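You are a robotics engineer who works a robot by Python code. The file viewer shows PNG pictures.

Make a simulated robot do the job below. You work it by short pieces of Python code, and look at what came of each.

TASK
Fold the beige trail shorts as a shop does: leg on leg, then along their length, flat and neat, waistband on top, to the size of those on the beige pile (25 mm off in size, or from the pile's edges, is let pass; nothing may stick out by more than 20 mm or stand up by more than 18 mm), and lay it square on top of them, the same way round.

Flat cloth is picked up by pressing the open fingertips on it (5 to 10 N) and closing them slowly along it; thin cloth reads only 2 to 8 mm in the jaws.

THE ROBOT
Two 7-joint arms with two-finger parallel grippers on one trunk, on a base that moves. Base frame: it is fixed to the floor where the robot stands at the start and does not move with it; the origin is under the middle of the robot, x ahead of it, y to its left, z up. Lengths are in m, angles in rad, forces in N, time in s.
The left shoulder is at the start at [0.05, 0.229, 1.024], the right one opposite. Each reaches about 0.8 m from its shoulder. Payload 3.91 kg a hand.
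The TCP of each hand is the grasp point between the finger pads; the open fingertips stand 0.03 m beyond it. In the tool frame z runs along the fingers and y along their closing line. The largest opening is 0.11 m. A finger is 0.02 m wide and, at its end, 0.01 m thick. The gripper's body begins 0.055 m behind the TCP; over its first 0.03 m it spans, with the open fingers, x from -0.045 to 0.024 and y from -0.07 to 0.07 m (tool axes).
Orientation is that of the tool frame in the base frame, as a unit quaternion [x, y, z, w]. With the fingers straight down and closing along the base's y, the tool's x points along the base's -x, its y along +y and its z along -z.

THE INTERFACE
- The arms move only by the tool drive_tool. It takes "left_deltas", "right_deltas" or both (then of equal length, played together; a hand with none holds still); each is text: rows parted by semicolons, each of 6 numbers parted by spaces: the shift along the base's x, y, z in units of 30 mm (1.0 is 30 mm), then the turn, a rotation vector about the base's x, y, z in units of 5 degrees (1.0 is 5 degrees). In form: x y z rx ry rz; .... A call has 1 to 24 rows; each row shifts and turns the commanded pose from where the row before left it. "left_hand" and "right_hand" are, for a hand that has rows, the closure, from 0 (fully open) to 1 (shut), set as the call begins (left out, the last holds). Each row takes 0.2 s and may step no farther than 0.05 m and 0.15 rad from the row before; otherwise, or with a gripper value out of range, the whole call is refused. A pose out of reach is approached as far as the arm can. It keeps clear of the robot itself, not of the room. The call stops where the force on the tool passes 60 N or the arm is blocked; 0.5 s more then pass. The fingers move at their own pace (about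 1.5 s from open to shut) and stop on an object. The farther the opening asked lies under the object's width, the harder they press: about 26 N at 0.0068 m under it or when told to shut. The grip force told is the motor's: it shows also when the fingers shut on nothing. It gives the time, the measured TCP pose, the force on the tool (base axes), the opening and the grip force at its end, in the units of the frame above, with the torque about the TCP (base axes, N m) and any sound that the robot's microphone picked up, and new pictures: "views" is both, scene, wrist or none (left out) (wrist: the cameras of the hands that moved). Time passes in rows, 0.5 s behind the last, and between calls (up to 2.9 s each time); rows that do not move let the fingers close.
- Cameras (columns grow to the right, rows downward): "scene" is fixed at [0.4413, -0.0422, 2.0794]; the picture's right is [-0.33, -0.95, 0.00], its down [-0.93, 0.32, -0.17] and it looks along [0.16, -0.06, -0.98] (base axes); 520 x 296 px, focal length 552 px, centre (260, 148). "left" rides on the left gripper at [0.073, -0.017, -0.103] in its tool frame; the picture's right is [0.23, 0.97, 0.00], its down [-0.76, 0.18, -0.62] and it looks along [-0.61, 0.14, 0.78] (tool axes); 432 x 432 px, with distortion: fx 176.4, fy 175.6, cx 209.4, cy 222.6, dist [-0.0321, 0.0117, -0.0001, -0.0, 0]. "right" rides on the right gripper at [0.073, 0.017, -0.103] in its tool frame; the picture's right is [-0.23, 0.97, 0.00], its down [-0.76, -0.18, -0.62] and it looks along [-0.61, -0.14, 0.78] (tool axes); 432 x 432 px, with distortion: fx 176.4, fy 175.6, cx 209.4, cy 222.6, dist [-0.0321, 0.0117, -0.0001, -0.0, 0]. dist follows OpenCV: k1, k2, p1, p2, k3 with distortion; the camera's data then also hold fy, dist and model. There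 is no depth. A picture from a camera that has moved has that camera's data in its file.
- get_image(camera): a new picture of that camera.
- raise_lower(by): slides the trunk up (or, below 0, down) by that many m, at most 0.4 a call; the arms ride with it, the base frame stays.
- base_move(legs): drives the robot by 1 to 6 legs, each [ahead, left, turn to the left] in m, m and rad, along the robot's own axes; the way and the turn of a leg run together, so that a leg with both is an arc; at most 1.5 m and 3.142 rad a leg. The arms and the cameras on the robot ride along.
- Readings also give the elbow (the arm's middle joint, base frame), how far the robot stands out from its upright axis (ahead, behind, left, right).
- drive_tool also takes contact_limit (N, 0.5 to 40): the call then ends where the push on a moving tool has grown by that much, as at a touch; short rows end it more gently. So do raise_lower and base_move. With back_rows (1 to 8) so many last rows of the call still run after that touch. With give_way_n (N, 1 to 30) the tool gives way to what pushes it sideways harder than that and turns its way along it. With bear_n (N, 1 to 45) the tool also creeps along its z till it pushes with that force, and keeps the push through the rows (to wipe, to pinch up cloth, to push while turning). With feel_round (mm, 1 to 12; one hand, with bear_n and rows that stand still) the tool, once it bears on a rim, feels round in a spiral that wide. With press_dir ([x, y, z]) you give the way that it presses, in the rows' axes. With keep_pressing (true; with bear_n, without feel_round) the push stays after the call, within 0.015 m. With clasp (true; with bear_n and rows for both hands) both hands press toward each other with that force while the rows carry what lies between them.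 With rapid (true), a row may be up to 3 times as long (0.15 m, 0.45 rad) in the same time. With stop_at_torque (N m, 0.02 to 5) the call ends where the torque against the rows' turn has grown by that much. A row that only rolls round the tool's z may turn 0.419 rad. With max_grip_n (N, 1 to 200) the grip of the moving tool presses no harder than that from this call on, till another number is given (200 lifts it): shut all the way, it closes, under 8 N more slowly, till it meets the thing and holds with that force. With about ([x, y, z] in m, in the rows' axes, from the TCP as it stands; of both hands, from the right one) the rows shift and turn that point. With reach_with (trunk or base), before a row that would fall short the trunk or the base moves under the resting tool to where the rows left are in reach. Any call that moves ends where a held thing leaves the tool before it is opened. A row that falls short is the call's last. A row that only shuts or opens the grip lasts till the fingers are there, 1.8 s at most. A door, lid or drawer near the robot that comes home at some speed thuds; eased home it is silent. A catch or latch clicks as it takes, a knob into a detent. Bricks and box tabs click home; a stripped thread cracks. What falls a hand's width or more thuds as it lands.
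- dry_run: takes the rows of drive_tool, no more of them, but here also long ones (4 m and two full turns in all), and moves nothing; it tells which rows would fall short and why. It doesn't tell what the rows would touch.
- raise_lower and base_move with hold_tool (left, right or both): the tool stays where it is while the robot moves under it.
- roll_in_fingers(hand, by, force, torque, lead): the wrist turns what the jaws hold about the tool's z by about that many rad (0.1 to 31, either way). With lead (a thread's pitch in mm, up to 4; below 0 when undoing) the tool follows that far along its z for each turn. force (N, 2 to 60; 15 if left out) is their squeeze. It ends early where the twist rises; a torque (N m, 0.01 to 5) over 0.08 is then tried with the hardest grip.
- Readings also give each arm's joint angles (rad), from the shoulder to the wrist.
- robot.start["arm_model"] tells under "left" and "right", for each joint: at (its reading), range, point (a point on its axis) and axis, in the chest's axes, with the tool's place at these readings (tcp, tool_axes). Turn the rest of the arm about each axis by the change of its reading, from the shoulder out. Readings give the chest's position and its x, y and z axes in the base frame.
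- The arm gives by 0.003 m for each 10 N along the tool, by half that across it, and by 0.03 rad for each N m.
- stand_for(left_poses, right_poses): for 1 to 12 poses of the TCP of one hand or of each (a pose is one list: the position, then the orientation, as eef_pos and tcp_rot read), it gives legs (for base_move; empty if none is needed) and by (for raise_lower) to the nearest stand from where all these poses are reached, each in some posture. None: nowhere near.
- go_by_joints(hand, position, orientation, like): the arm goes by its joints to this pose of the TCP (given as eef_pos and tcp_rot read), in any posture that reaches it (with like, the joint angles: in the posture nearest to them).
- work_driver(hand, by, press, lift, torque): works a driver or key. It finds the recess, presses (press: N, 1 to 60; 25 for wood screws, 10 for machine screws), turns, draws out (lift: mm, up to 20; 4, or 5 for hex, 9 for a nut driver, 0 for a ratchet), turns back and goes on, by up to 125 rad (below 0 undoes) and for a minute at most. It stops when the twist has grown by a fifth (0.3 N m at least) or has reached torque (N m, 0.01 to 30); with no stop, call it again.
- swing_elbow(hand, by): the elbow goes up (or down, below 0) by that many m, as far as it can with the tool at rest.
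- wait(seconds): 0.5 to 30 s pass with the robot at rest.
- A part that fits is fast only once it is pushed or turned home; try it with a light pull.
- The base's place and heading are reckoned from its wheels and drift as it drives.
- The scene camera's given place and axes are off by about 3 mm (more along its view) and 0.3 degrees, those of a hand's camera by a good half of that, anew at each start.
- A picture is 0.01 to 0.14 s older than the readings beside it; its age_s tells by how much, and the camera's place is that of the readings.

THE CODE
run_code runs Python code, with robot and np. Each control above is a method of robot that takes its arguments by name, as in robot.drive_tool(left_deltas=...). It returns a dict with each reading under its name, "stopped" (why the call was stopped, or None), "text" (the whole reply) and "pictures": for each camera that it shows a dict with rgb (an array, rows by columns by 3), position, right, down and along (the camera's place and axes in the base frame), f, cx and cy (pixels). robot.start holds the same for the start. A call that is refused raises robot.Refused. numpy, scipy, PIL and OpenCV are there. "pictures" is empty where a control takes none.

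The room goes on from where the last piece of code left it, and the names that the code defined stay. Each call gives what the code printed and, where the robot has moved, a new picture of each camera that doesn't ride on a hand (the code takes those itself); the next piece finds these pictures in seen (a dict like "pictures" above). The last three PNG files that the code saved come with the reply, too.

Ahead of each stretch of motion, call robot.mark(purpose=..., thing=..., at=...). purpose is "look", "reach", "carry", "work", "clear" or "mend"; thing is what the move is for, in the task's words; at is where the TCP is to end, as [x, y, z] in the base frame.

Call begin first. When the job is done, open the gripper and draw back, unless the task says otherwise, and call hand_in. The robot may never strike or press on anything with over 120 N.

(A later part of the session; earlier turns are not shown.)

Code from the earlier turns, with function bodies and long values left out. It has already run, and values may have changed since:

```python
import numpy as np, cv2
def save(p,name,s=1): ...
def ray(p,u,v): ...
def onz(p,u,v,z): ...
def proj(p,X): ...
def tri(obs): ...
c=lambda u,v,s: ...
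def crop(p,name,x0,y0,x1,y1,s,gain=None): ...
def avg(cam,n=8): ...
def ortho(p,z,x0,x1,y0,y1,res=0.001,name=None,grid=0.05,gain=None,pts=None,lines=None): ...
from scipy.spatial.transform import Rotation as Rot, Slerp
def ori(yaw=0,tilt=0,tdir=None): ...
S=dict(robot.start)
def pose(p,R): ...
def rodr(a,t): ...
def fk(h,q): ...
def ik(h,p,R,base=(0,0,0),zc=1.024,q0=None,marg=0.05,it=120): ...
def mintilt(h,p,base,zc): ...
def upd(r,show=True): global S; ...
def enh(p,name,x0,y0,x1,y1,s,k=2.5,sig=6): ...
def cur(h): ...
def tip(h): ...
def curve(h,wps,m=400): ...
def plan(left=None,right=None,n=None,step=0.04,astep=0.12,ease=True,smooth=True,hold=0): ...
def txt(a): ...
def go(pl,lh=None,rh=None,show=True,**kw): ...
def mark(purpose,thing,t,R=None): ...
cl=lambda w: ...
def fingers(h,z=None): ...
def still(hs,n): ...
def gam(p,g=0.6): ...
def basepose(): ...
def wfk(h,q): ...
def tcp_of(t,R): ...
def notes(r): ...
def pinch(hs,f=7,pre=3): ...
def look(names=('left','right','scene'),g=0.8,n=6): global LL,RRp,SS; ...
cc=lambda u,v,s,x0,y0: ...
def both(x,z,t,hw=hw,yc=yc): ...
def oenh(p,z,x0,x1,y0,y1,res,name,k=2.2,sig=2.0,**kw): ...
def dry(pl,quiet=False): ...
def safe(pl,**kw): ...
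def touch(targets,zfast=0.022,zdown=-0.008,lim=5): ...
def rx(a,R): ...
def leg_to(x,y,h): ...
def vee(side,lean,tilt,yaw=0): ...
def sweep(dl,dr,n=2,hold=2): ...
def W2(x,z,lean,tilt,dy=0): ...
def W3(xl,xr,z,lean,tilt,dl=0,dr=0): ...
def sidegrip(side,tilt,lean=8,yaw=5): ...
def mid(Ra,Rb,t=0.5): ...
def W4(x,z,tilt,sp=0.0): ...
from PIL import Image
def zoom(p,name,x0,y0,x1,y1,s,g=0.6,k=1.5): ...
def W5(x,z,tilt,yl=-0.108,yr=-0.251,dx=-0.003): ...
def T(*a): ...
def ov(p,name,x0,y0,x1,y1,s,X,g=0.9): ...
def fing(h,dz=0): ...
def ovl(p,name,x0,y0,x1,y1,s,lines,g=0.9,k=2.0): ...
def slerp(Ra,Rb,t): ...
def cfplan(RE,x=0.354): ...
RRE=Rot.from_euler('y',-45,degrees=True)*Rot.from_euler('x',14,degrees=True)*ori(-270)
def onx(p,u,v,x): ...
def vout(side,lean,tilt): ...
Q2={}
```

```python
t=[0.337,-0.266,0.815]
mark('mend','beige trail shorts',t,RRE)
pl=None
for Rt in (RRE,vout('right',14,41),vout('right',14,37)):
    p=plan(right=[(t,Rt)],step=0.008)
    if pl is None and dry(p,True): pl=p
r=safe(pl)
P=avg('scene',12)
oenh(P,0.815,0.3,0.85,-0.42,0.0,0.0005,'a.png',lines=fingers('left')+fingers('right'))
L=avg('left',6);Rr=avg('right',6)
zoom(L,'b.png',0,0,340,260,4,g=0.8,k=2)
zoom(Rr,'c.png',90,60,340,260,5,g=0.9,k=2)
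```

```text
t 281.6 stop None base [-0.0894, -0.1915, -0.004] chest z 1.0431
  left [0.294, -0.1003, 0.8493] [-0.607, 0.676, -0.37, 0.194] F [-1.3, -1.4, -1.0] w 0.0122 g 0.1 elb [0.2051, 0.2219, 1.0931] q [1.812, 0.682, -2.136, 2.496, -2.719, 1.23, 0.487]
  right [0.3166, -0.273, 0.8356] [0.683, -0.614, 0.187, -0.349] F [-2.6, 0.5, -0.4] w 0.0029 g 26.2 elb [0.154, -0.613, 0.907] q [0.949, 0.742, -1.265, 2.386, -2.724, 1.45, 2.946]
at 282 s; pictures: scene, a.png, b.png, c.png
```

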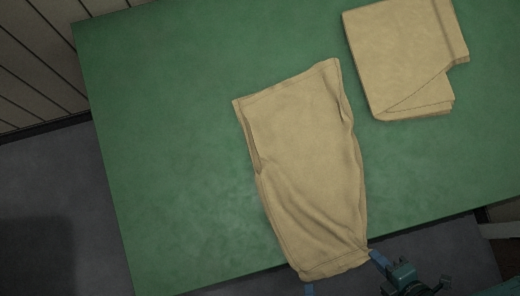

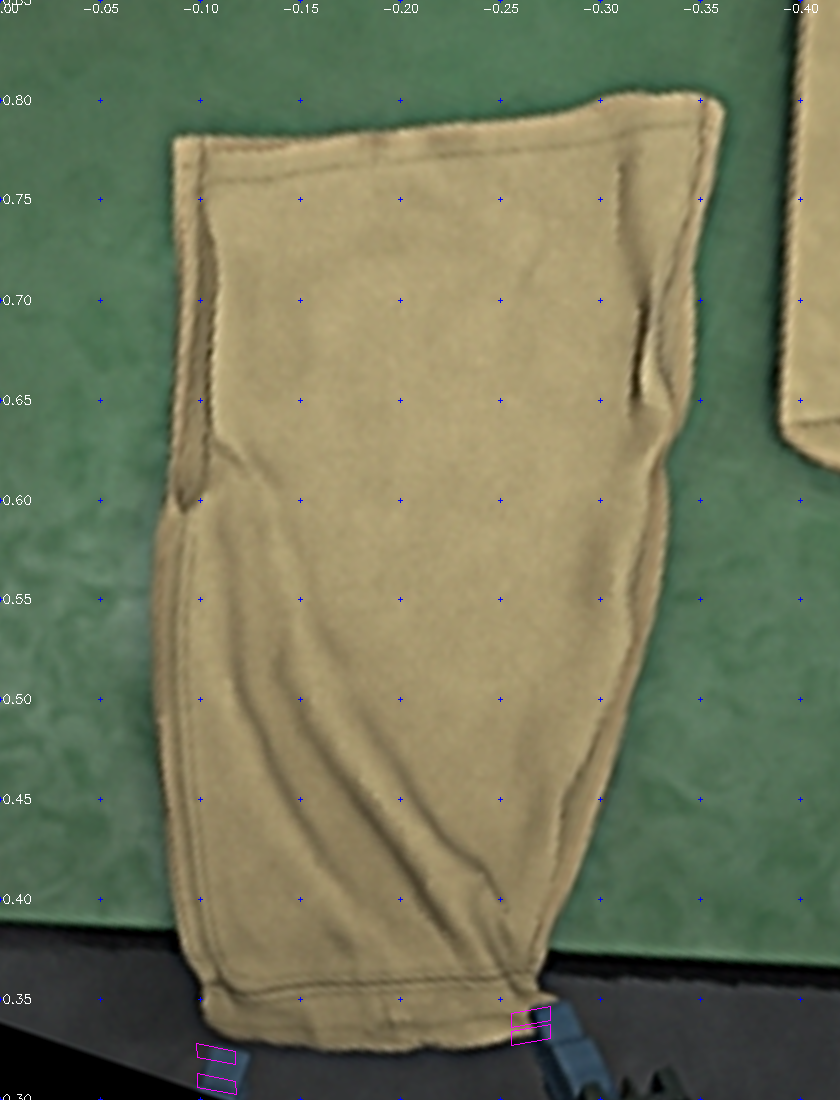

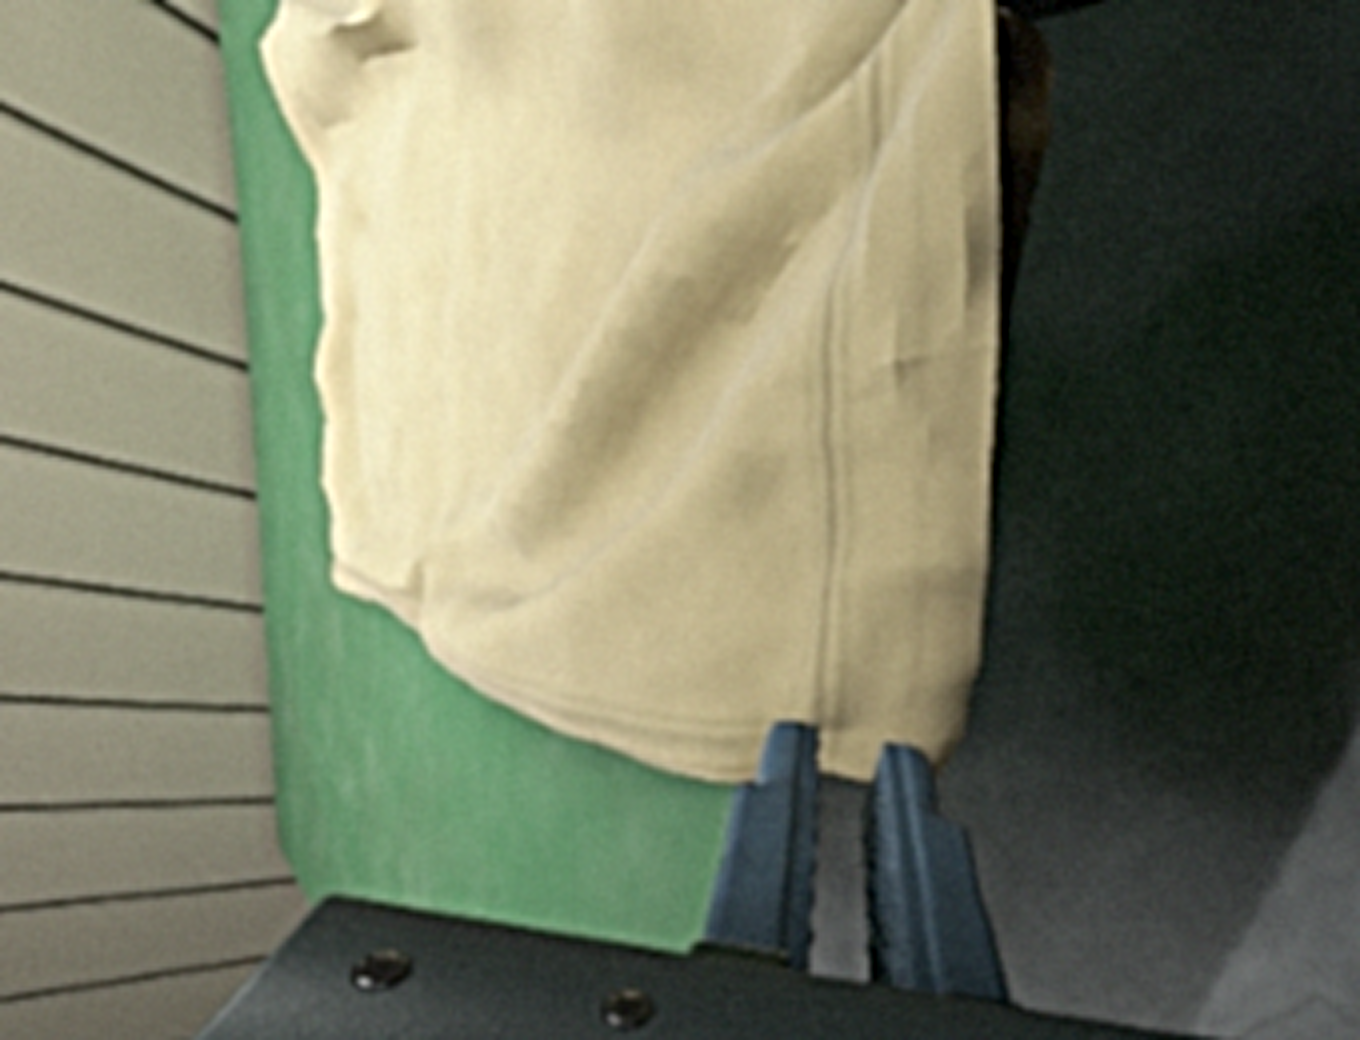

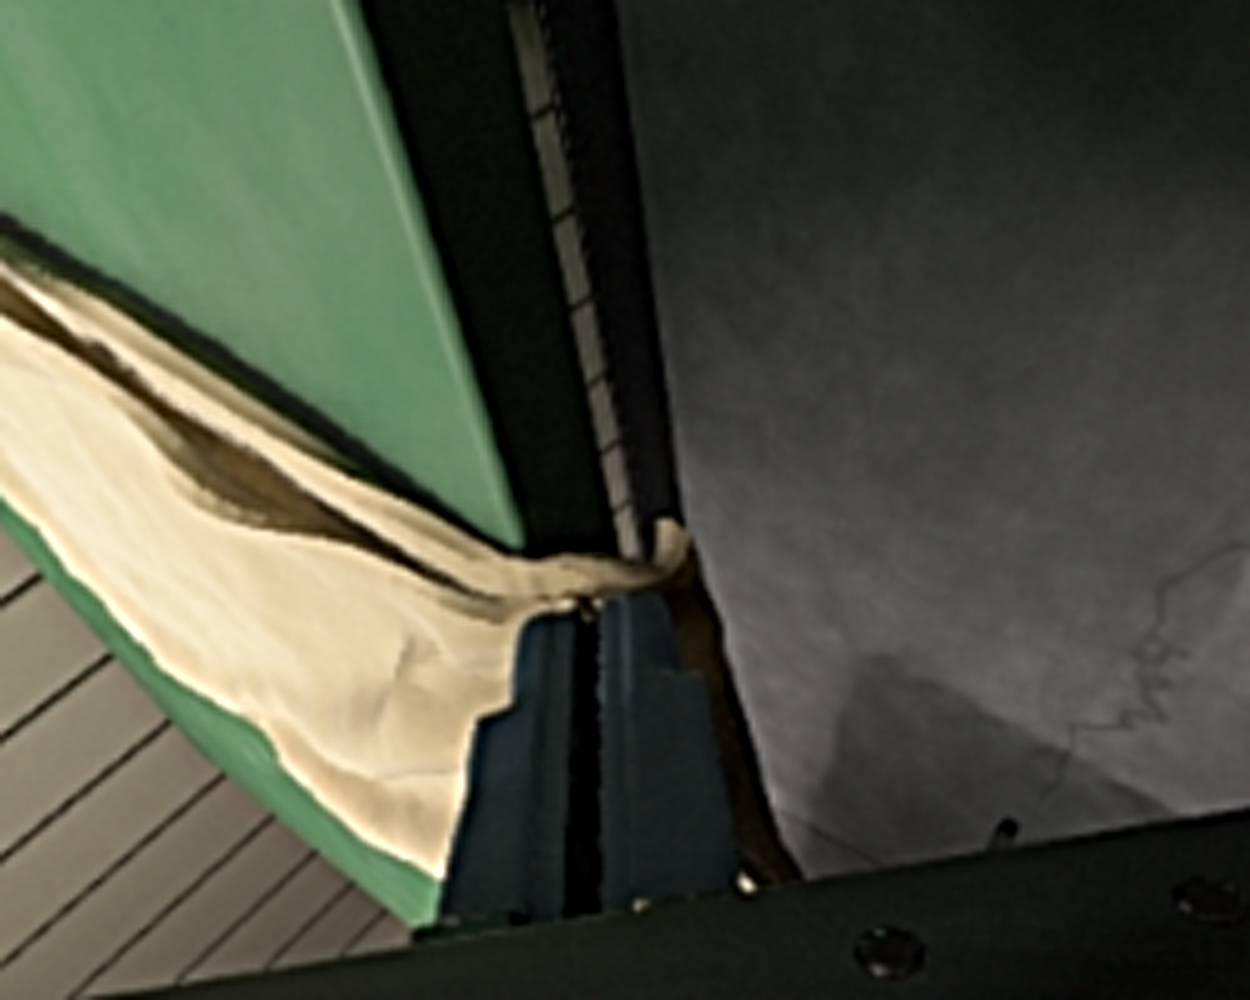

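```python
mark('clear','beige trail shorts',tip('right')+[-0.1,0,0],cur('right')[1])
r=go(still(['right'],1),rh=cl(0.018),show=False)
r=upd(robot.base_move(legs=[leg_to(-0.195,-0.188,0.0)]));notes(r)
P=avg('scene',12)
oenh(P,0.815,0.3,0.85,-0.42,0.0,0.0005,'a.png')
L=avg('left',6);Rr=avg('right',6)
zoom(L,'b.png',60,60,300,260,5,g=0.6,k=2)
zoom(Rr,'c.png',90,80,330,280,5,g=0.7,k=2)
LB,RB=L,Rr
```

```text
t 283.7 stop None base [-0.1971, -0.1833, -0.004] chest z 1.043
  left [0.1895, -0.0954, 0.8489] [-0.608, 0.676, -0.369, 0.193] F [-1.4, -1.5, -0.8] w 0.0122 g 0.1 elb [0.1001, 0.227, 1.0928] q [1.812, 0.682, -2.136, 2.496, -2.716, 1.229, 0.485]
  right [0.2128, -0.2681, 0.8356] [0.684, -0.613, 0.186, -0.349] F [-3.1, -0.1, -0.4] w 0.0176 g 0.1 elb [0.0519, -0.6089, 0.9071] q [0.949, 0.742, -1.267, 2.386, -2.724, 1.45, 2.946]
at 284 s; pictures: scene, a.png, b.png, c.png
```

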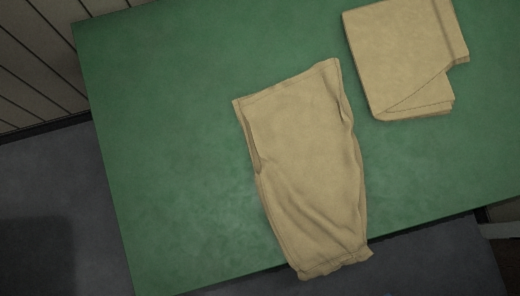

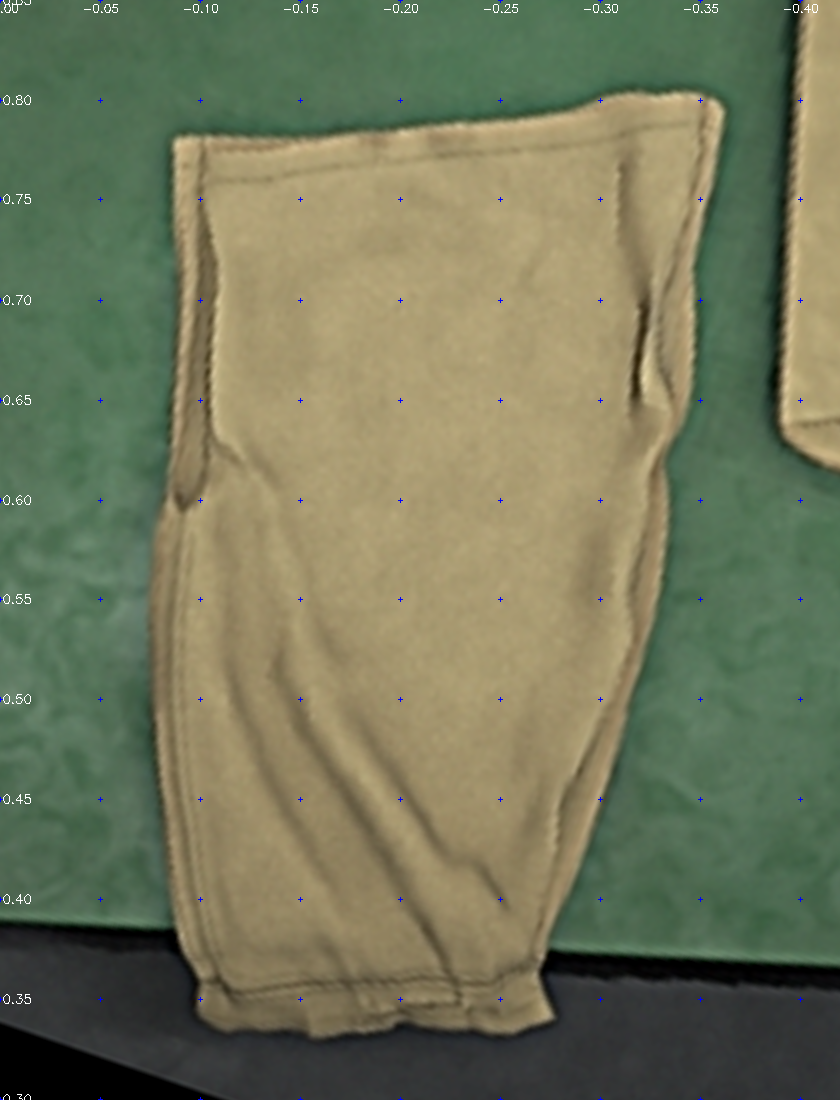

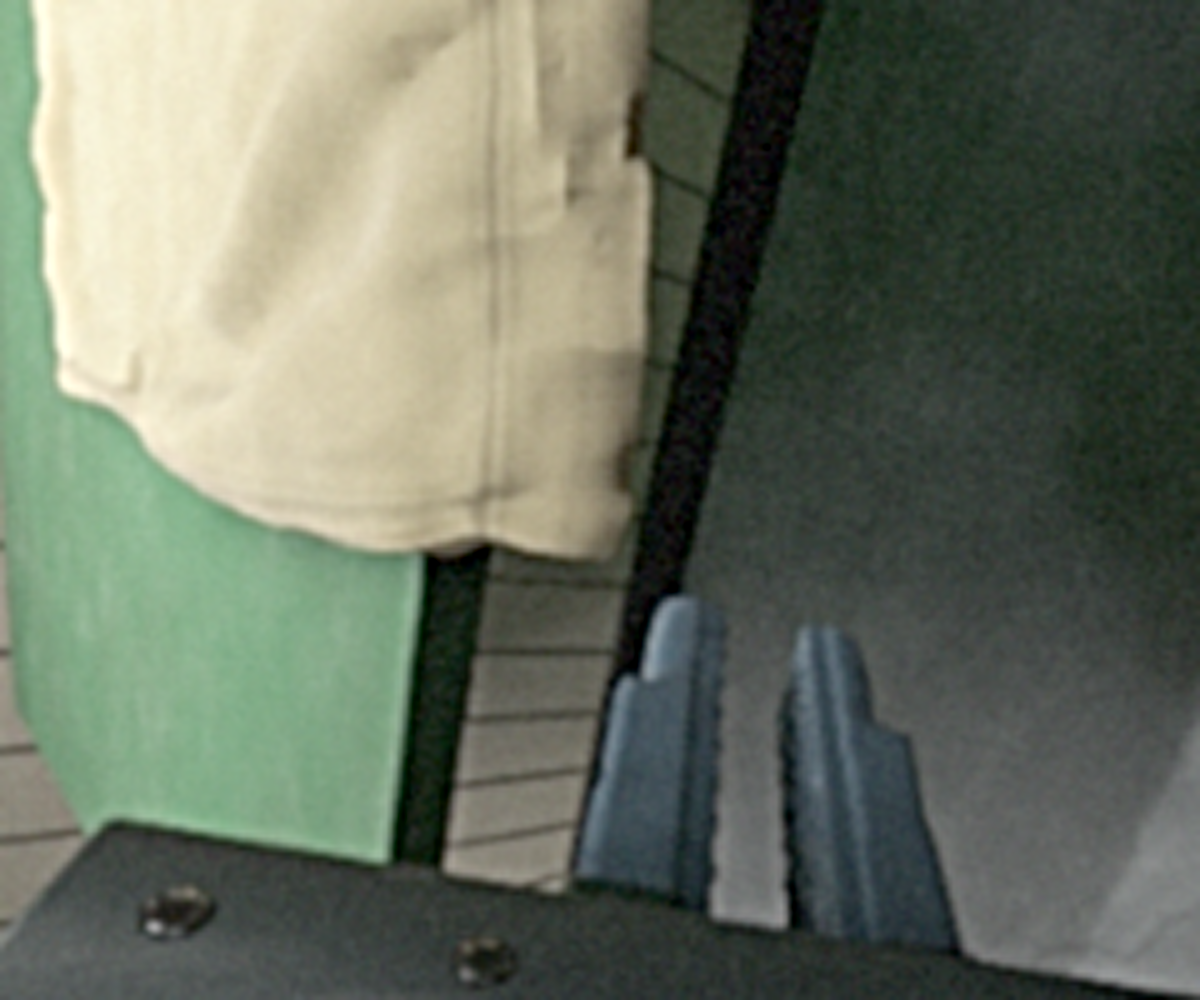

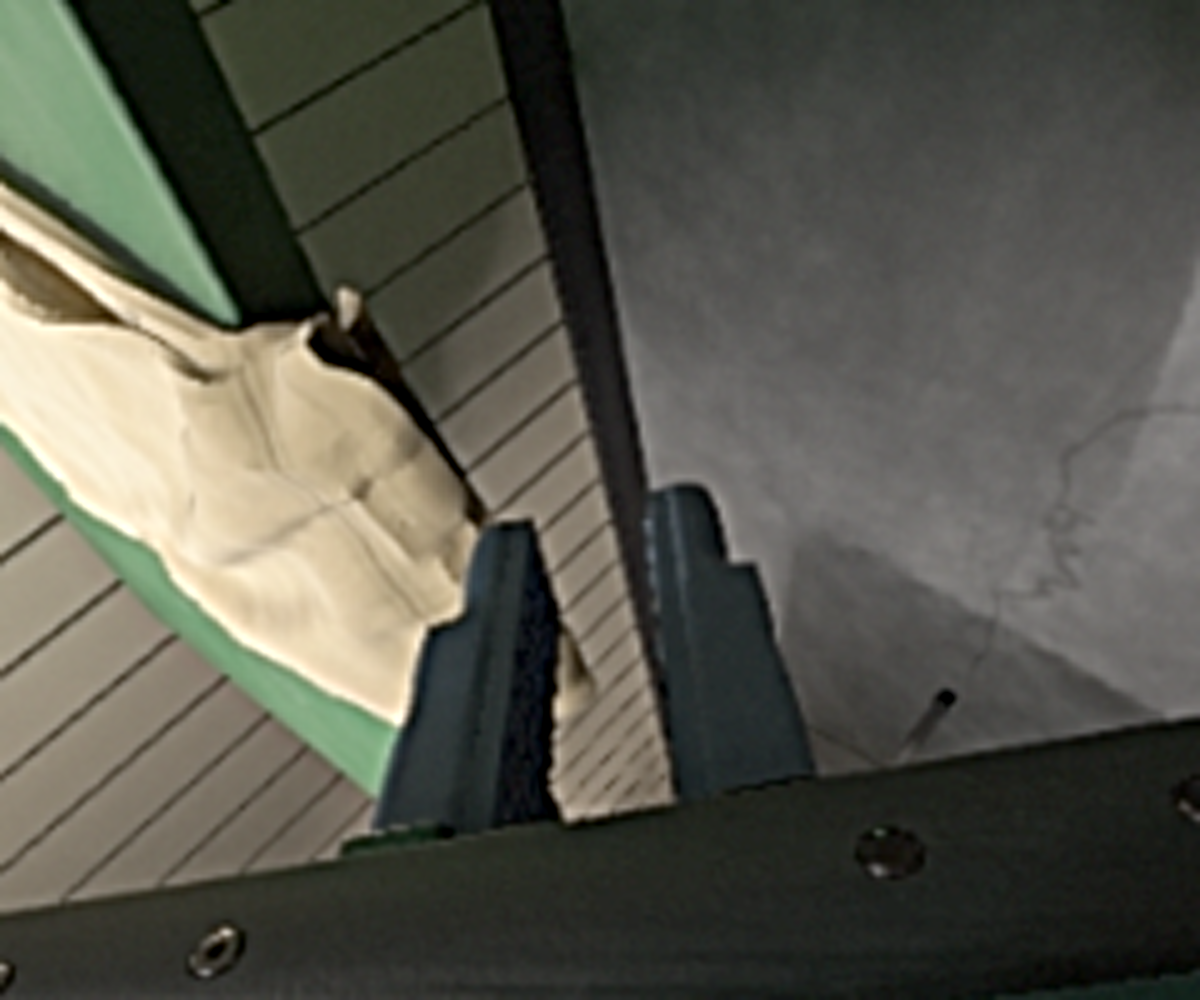

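```python
b,zc=basepose()
PRE={}
for h,y in (('right',-0.25),('left',-0.11)):
    Rt=vout(h,8,88); p=tcp_of(np.array([0.275,y,0.795]),Rt)
    q0=np.array(S[h+'_joint angles']); q0[4]+=np.pi; q0[5]*=-1; q0[6]=0
    q0[:4]=0.5*(q0[:4]+np.array([0.9,0.7,-1.4,2.2]))
    q,e,el=ik(h,p,Rt,base=b,zc=zc,q0=q0)
    print(h,q,e,el); PRE[h]=(p,Rt,q)
    qs=np.array(S[h+'_joint angles'])
    for s in np.linspace(0,1,6):
        P_,Q_,pts=wfk(h,qs+(q-qs)*s); print('  ',P_+0.03*Q_[:,2],P_+Q_@np.array([0.09,0,-0.103]))
```

```text
right [ 0.797  0.613 -1.67   2.082 -0.811 -1.413  0.132] 6.585385230971943e-06 [ 0.039 -0.576  0.857]
   [ 0.233 -0.262  0.815] [ 0.158 -0.382  0.891]
   [ 0.14  -0.145  0.796] [ 0.175 -0.293  0.848]
   [ 0.086 -0.083  0.857] [ 0.166 -0.221  0.845]
   [ 0.128 -0.082  0.918] [ 0.182 -0.22   0.856]
   [ 0.225 -0.141  0.897] [ 0.195 -0.284  0.831]
   [ 0.275 -0.25   0.795] [ 0.156 -0.358  0.799]
left [ 1.05   0.596 -1.949  2.099 -0.712 -1.561  0.303] 0.00014900673614175238 [0.082 0.203 0.904]
   [ 0.211 -0.104  0.83 ] [ 0.1   -0.156  0.933]
   [ 0.094 -0.181  0.766] [ 0.069 -0.178  0.925]
   [ 0.028 -0.255  0.816] [ 0.088 -0.181  0.945]
   [ 0.084 -0.288  0.89 ] [ 0.148 -0.148  0.936]
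   [ 0.207 -0.238  0.886] [ 0.188 -0.079  0.874]
   [ 0.275 -0.11   0.795] [ 0.156 -0.002  0.799]
at 284 s; pictures: none, as the robot has not moved
```

```python
done={}
for h in ('left','right','left'):
    if done.get(h): continue
    p,Rt,q=PRE[h]
    robot.mark(purpose='reach',thing='beige trail shorts',at=[float(v) for v in p])
    try:
        r=upd(robot.go_by_joints(hand=h,position=[float(v) for v in p],orientation=[float(v) for v in Rt.as_quat()],like=[float(v) for v in q]));notes(r);done[h]=True
    except robot.Refused as e: print(h,'refused',e)
```

```text
t 287.9 stop None base [-0.1976, -0.1833, -0.004] chest z 1.043
  left [0.2451, -0.1053, 0.7954] [0.543, 0.471, 0.454, 0.526] F [-4.2, -1.3, -0.3] w 0.0122 g 0.0 elb [0.07, 0.2082, 0.892] q [0.986, 0.616, -1.88, 2.096, -0.745, -1.515, 0.26]
  right [0.2125, -0.268, 0.8357] [0.684, -0.613, 0.186, -0.349] F [-3.1, -0.1, -0.4] w 0.0176 g 0.0 elb [0.0511, -0.6091, 0.9071] q [0.949, 0.742, -1.267, 2.386, -2.724, 1.45, 2.946]
t 292.2 stop None base [-0.1976, -0.1833, -0.004] chest z 1.0435
  left [0.2451, -0.1056, 0.7959] [0.543, 0.471, 0.454, 0.527] F [-4.5, -1.5, -0.6] w 0.0122 g 0.2 elb [0.0699, 0.2081, 0.893] q [0.986, 0.616, -1.88, 2.096, -0.745, -1.515, 0.262]
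  right [0.2451, -0.2546, 0.7965] [0.543, -0.472, 0.454, -0.525] F [-4.5, 1.7, 0.8] w 0.0176 g 0.0 elb [0.028, -0.5771, 0.8481] q [0.737, 0.621, -1.602, 2.084, -0.833, -1.374, 0.094]
at 292 s; pictures: scene
```

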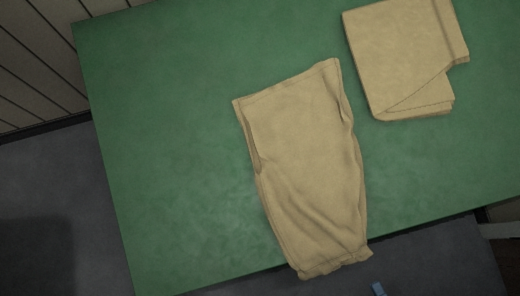

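```python
L=avg('left',8);Rr=avg('right',8);P=avg('scene',8)
LC,RC=L,Rr
def zrot(p,name,x0,y0,x1,y1,s,k90,g=0.6,k=2,pts=None):
    zoom(p,name,x0,y0,x1,y1,s,g=g,k=k)
    im=np.array(Image.open(name))
    for u in range((x0//20+1)*20,x1,20):
        for v in range((y0//20+1)*20,y1,20):
            cv2.drawMarker(im,(int((u-x0+.5)*s),int((v-y0+.5)*s)),(0,0,255),cv2.MARKER_CROSS,7,1)
        cv2.putText(im,str(u),(int((u-x0)*s)-12,14),0,0.5,(255,255,0),1)
    for v in range((y0//20+1)*20,y1,20): cv2.putText(im,str(v),(2,int((v-y0)*s)+5),0,0.5,(255,255,0),1)
    if pts is not None:
        for i,(u,v) in enumerate(proj(p,np.array(pts))):
            q=(int((u-x0+.5)*s),int((v-y0+.5)*s)); cv2.circle(im,q,5,(255,0,0),1); cv2.putText(im,str(i),(q[0]+6,q[1]),0,0.5,(255,0,0),1)
    Image.fromarray(im).save(name)
X=[[0.33,y,z] for y in (-0.10,-0.26) for z in (0.76,0.78,0.80)]
zrot(L,'a.png',130,90,280,250,6,0,pts=X)
zrot(Rr,'b.png',140,90,290,250,6,0,pts=X,g=0.7)
```

```text
at 292 s; pictures: a.png, b.png
```

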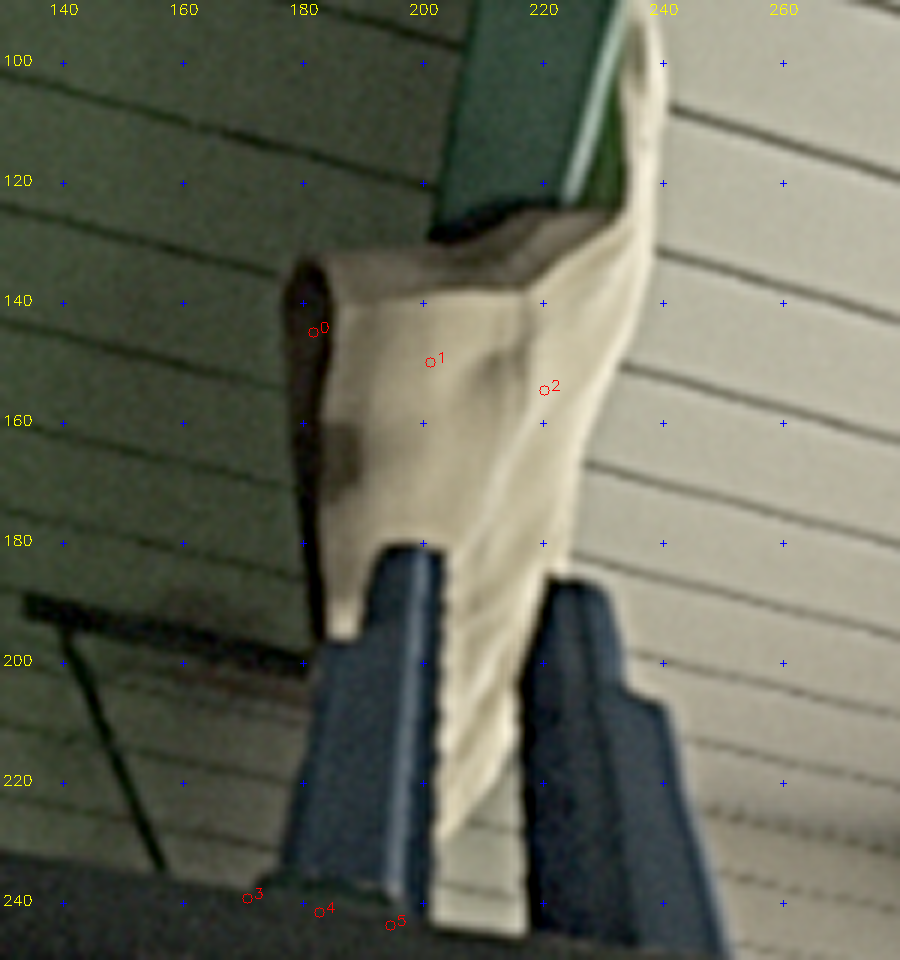

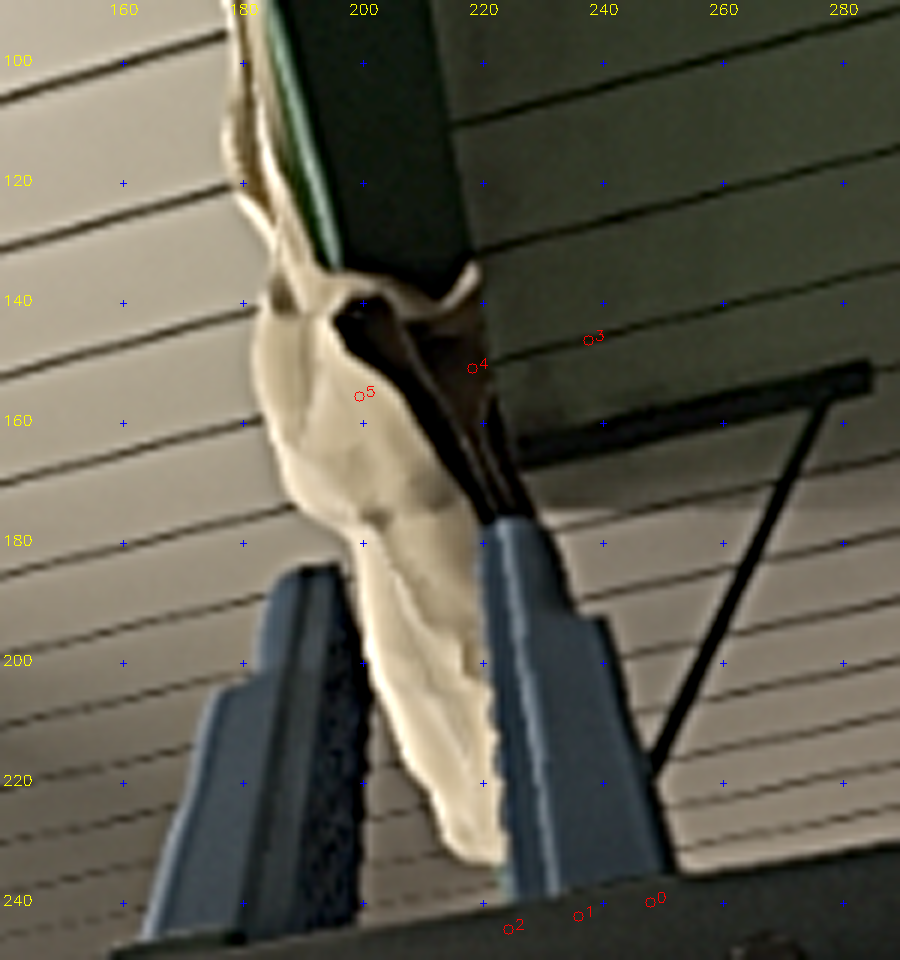

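```python
print('L corner',tri([(LC,184,136),(LB,182,171)]))
print('L stitch',tri([(LC,217,137),(LB,157,168)]))
print('RS crease',tri([(RC,218,134),(RB,90+345/5,80+290/5)]))
print('LS corner',tri([(RC,196,141),(RB,90+303/5,80+330/5)]))
for uv in ((177,140),(180,132),(181,175)): print(uv,[onx(LC,*uv,x) for x in (0.335,0.35,0.36)])
for uv in ((220,145),(224,165),(228,176)): print(uv,[onx(RC,*uv,x) for x in (0.335,0.35,0.36)])
for uv in ((224,120),(203,120),(233,92),(207,95)): print('slab L',uv,[onx(LC,*uv,x) for x in (0.372,0.38)])
for uv in ((195,130),(217,130)): print('slab R',uv,[onx(RC,*uv,x) for x in (0.365,0.372)])
TL,TR=vout('left',8,110),vout('right',8,110)
f=np.array([0.94,0,0.34])
CL=np.array([0.357,-0.124,0.794]);CR=np.array([0.351,-0.243,0.799])
pl=plan(left=[(CL-0.055*f,TL),(CL,TL)],right=[(CR-0.055*f,TR),(CR,TR)],step=0.02);dry(pl)
```

```text
L corner (array([ 0.34 , -0.096,  0.759]), array([0.002, 0.002]))
L stitch (array([ 0.356, -0.094,  0.793]), array([0.002, 0.002]))
RS crease (array([ 0.353, -0.268,  0.776]), array([0., 0.]))
LS corner (array([ 0.334, -0.274,  0.8  ]), array([0., 0.]))
(177, 140) [array([ 0.335, -0.098,  0.754]), array([ 0.35 , -0.105,  0.752]), array([ 0.36 , -0.109,  0.75 ])]
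(180, 132) [array([ 0.335, -0.09 ,  0.756]), array([ 0.35 , -0.096,  0.754]), array([ 0.36 , -0.1  ,  0.753])]
(181, 175) [array([ 0.335, -0.138,  0.763]), array([ 0.35 , -0.148,  0.761]), array([ 0.36 , -0.154,  0.76 ])]
(220, 145) [array([ 0.335, -0.263,  0.777]), array([ 0.35 , -0.257,  0.776]), array([ 0.36 , -0.253,  0.776])]
(224, 165) [array([ 0.335, -0.24 ,  0.777]), array([ 0.35 , -0.232,  0.776]), array([ 0.36 , -0.226,  0.776])]
(228, 176) [array([ 0.335, -0.225,  0.774]), array([ 0.35 , -0.215,  0.774]), array([ 0.36 , -0.209,  0.773])]
slab L (224, 120) [array([ 0.372, -0.079,  0.798]), array([ 0.38 , -0.081,  0.798])]
slab L (203, 120) [array([ 0.372, -0.085,  0.775]), array([ 0.38 , -0.087,  0.775])]
slab L (233, 92) [array([ 0.372, -0.052,  0.799]), array([ 0.38 , -0.053,  0.8  ])]
slab L (207, 95) [array([ 0.372, -0.061,  0.774]), array([ 0.38 , -0.062,  0.774])]
slab R (195, 130) [array([ 0.365, -0.274,  0.8  ]), array([ 0.372, -0.272,  0.801])]
slab R (217, 130) [array([ 0.365, -0.268,  0.776]), array([ 0.372, -0.266,  0.776])]
rows 7 every row is in reach
at 292 s; pictures: scene
```

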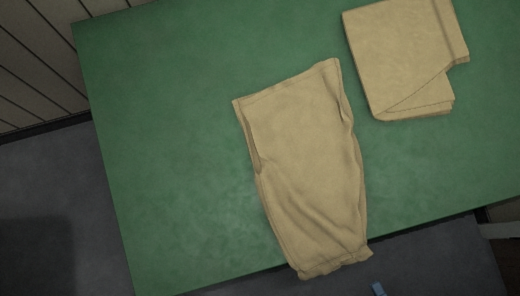

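```python
for p_,uvs in ((LB,((144,172),(138,230))),(RB,((137,143.6),(102,80)))):
    print([onz(p_,*uv,0.80) for uv in uvs])
TL,TR=vout('left',8,110),vout('right',8,104)
fl,fr=TL.apply([0,0,1]),TR.apply([0,0,1])
CL=np.array([0.356,-0.124,0.793]);CR=np.array([0.355,-0.243,0.797])
pl=plan(left=[(CL-0.06*fl,TL),(CL-0.03*fl,TL),(CL,TL)],right=[(CR-0.06*fr,TR),(CR-0.03*fr,TR),(CR,TR)],step=0.014,astep=0.06)
print(len(pl['left']))
mark('reach','beige trail shorts',CL,TL)
r=safe(pl,lh=cl(0.102),rh=cl(0.085))
L=avg('left',4);Rr=avg('right',4)
zrot(L,'a.png',110,90,320,270,5,0)
zrot(Rr,'b.png',110,90,320,270,5,0,g=0.7)
```

```text
[array([ 0.378, -0.083,  0.8  ]), array([0.38 , 0.021, 0.8  ])]
[array([ 0.368, -0.27 ,  0.8  ]), array([ 0.365, -0.337,  0.8  ])]
12
t 295.1 stop None base [-0.1976, -0.1833, -0.004] chest z 1.0435
  left [0.3281, -0.1202, 0.7831] [0.445, 0.367, 0.548, 0.606] F [-5.8, -1.2, 0.1] w 0.1022 g 0.1 elb [0.0879, 0.1559, 0.8741] q [0.967, 0.429, -1.88, 1.56, -1.08, -1.464, 0.538]
  right [0.3262, -0.2473, 0.7895] [-0.471, 0.396, -0.525, 0.587] F [-4.7, 2.7, 1.3] w 0.085 g 0.2 elb [0.053, -0.5408, 0.845] q [0.794, 0.489, -1.6, 1.66, -1.117, -1.264, 0.379]
at 295 s; pictures: scene, a.png, b.png
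```

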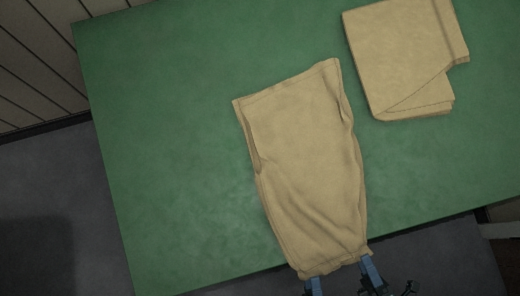

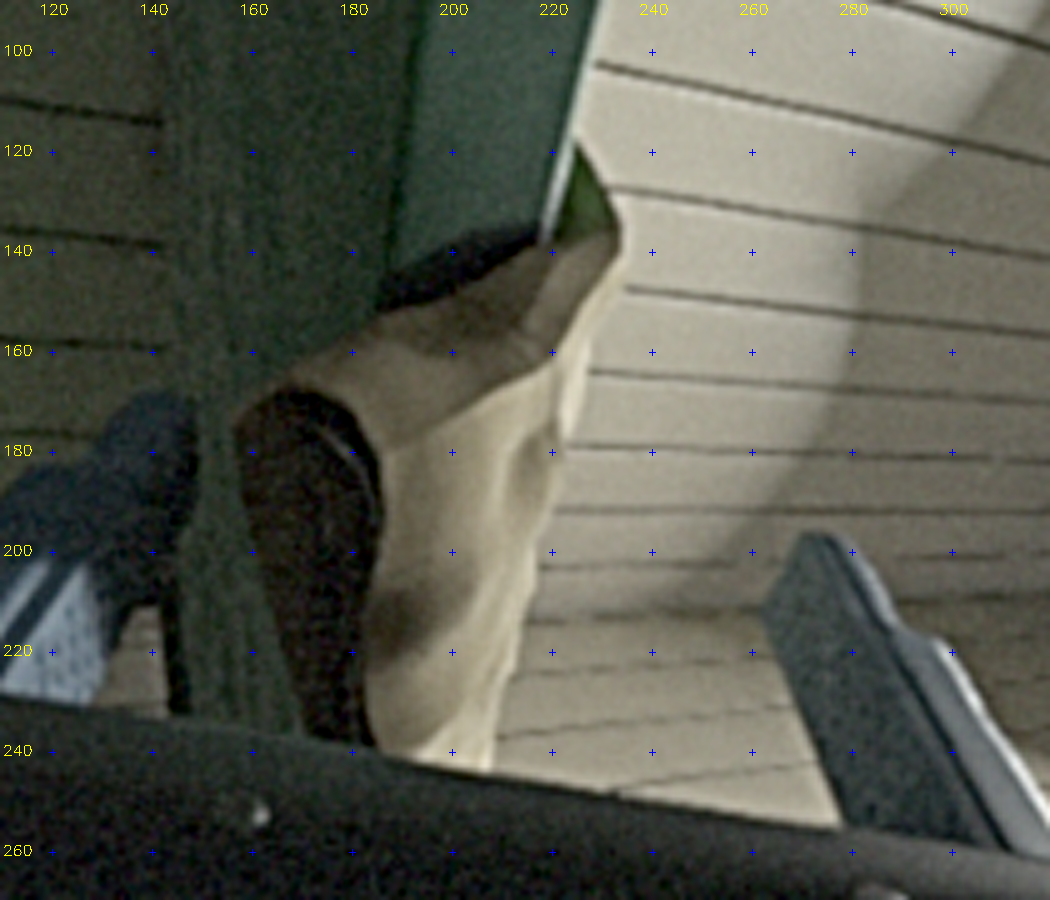

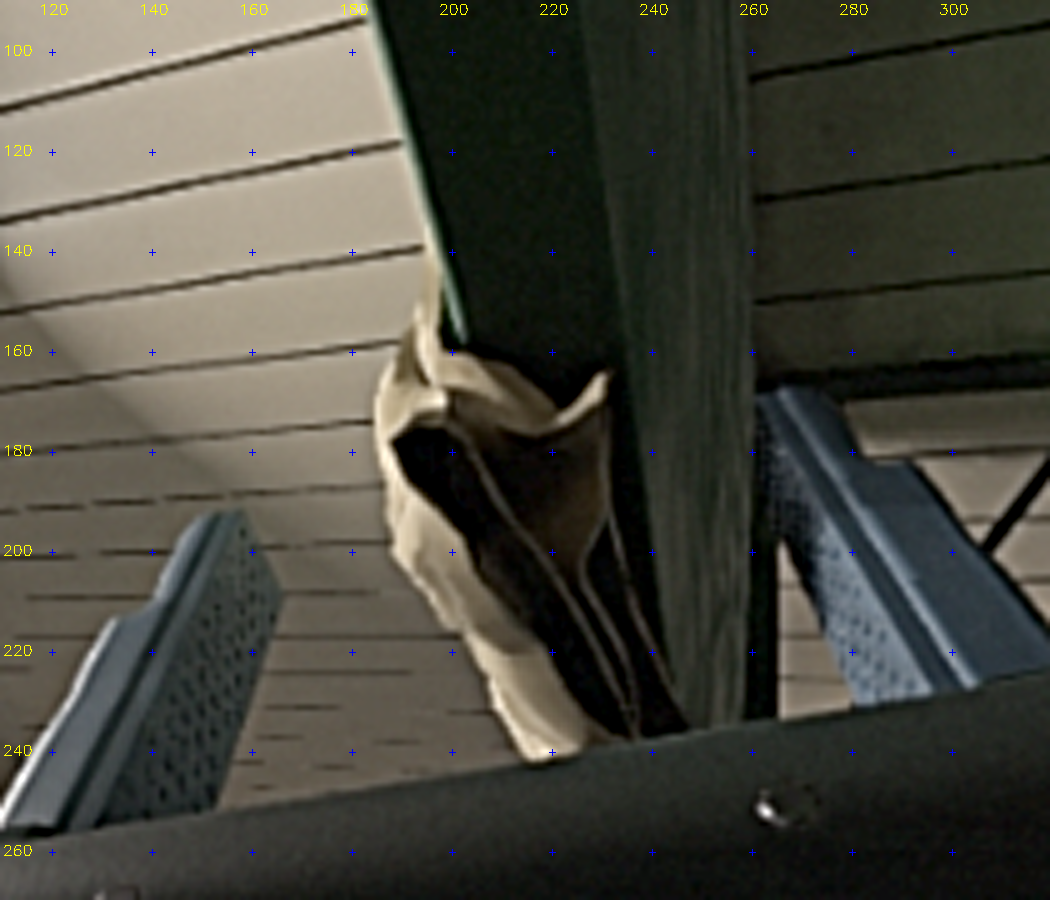

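```python
pl=plan(left=[(CL+[-0.007,0,0.004],vout('left',8,106))],right=[(CR+[-0.003,0,0.003],vout('right',8,102))],n=4,ease=False)
mark('reach','beige trail shorts',CL+[-0.007,0,0.004],TL)
r=safe(pl,lh=cl(0.022),rh=cl(0.022))
L=avg('left',4);Rr=avg('right',4)
zrot(L,'a.png',140,110,290,260,6,0)
zrot(Rr,'b.png',140,110,290,260,6,0,g=0.7)
P=avg('scene',8)
oenh(P,0.81,0.28,0.5,-0.33,-0.03,0.0003,'c.png',lines=fingers('left')+fingers('right'))
```

```text
t 296.2 stop None base [-0.1976, -0.1833, -0.004] chest z 1.0433
  left [0.32, -0.1192, 0.7886] [0.464, 0.384, 0.535, 0.592] F [-5.3, -1.4, -0.2] w 0.0223 g 0.5 elb [0.089, 0.1661, 0.8819] q [0.991, 0.461, -1.888, 1.656, -1.009, -1.461, 0.482]
  right [0.3241, -0.2472, 0.7939] [-0.482, 0.404, -0.519, 0.58] F [-4.8, 2.5, 1.0] w 0.022 g 0.2 elb [0.0521, -0.5461, 0.8469] q [0.798, 0.504, -1.59, 1.705, -1.07, -1.253, 0.332]
at 296 s; pictures: scene, a.png, b.png, c.png
```

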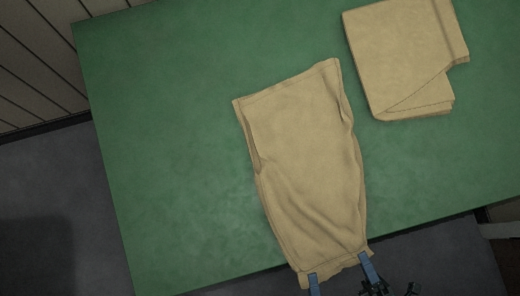

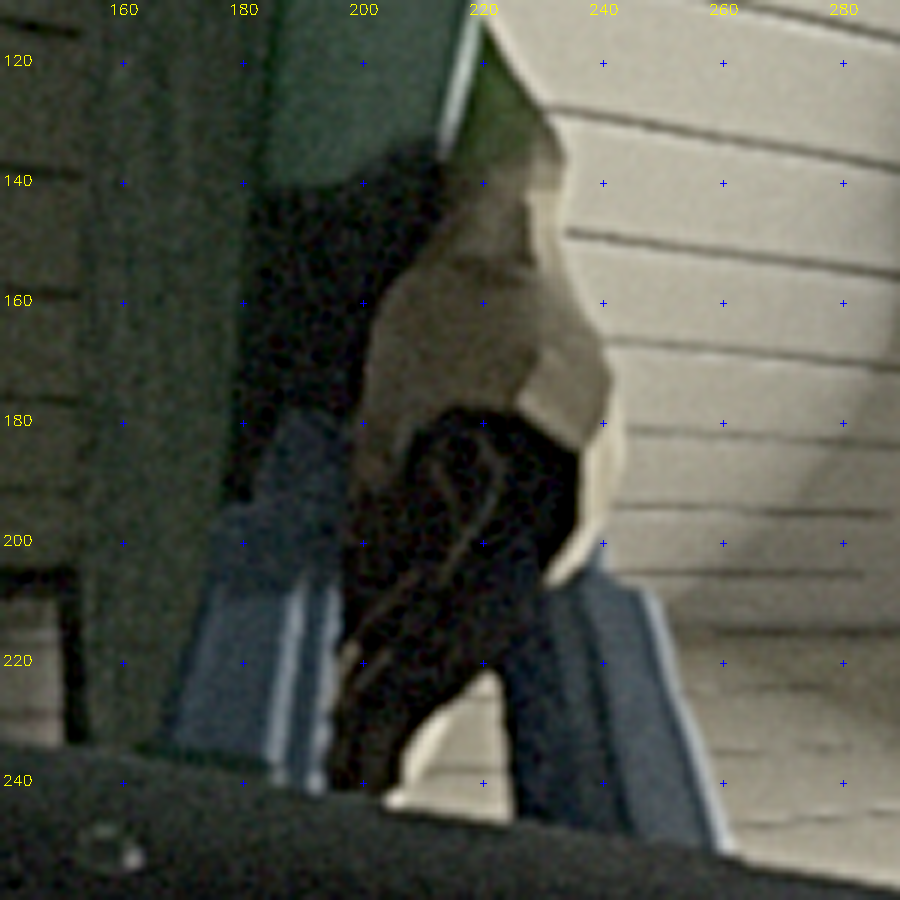

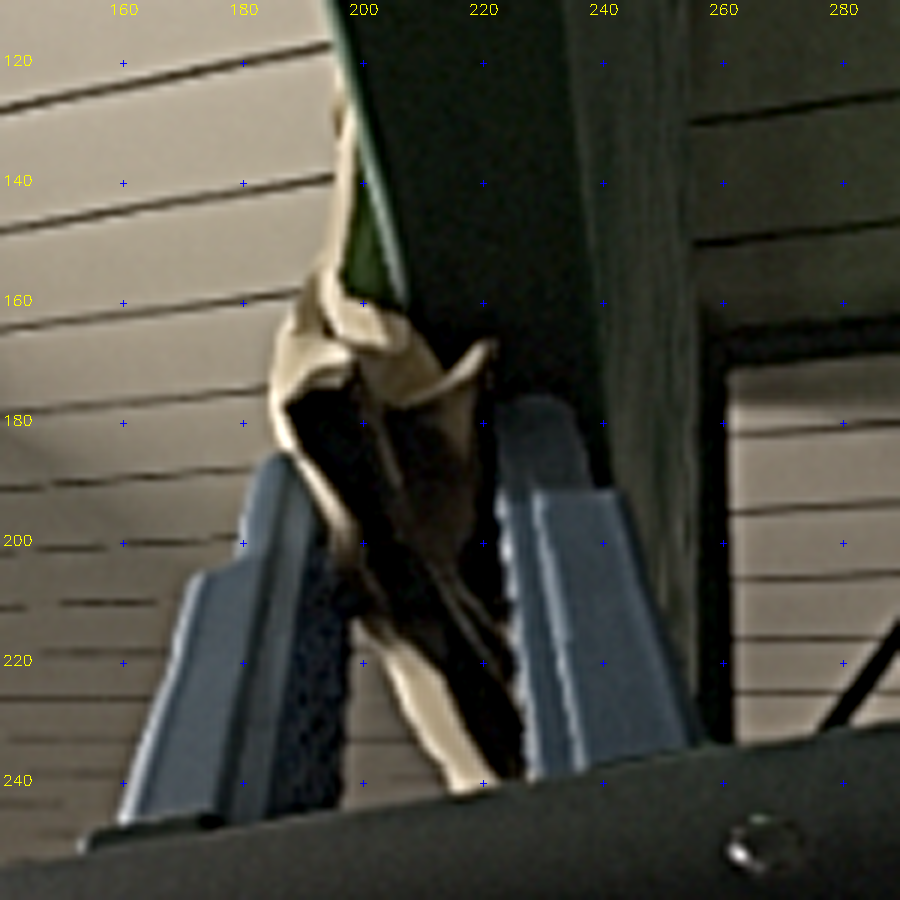

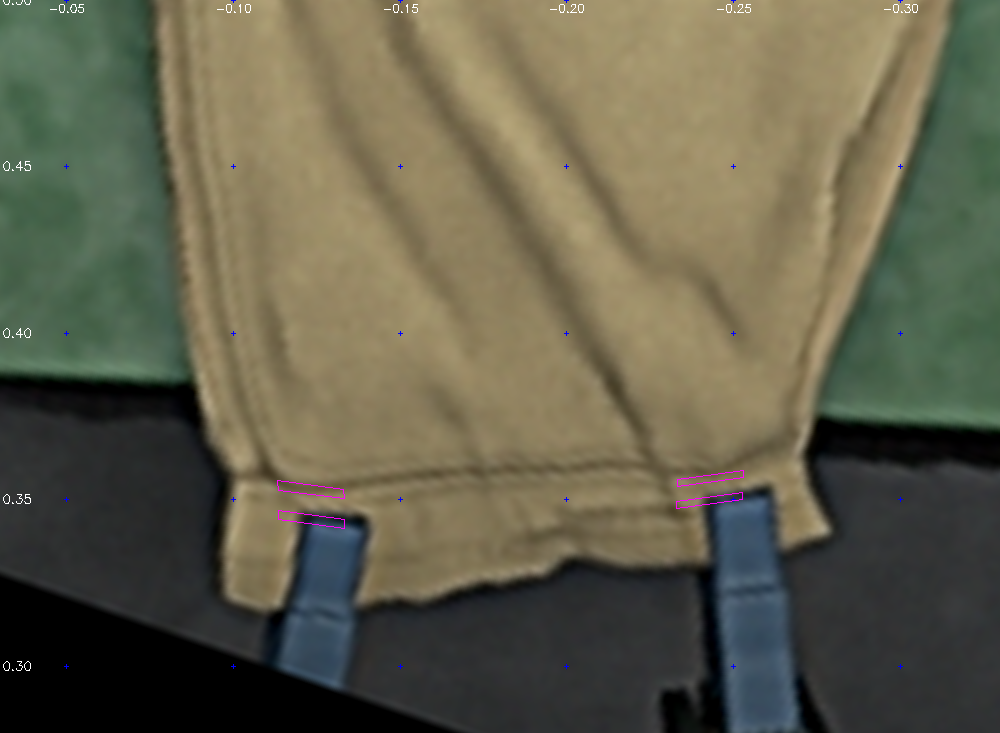

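```python
r=go(still(['left','right'],1),lh=1.0,rh=1.0);notes(r)
L=avg('left',8);Rr=avg('right',8)
zrot(L,'a.png',160,130,270,250,8,0,g=0.45)
zrot(Rr,'b.png',160,130,270,250,8,0,g=0.5)
```

```text
t 301.5 stop None base [-0.1976, -0.1833, -0.004] chest z 1.0433
  left [0.3201, -0.1191, 0.7885] [0.464, 0.384, 0.535, 0.592] F [-5.4, -1.3, -0.3] w 0.0061 g 14.1 elb [0.089, 0.1661, 0.8819] q [0.991, 0.461, -1.888, 1.656, -1.009, -1.461, 0.482]
  right [0.3232, -0.2469, 0.7942] [-0.482, 0.406, -0.517, 0.579] F [-4.7, 2.5, 1.4] w 0.0068 g 12.6 elb [0.0521, -0.5461, 0.8469] q [0.796, 0.506, -1.587, 1.712, -1.063, -1.253, 0.328]
at 302 s; pictures: scene, a.png, b.png
```

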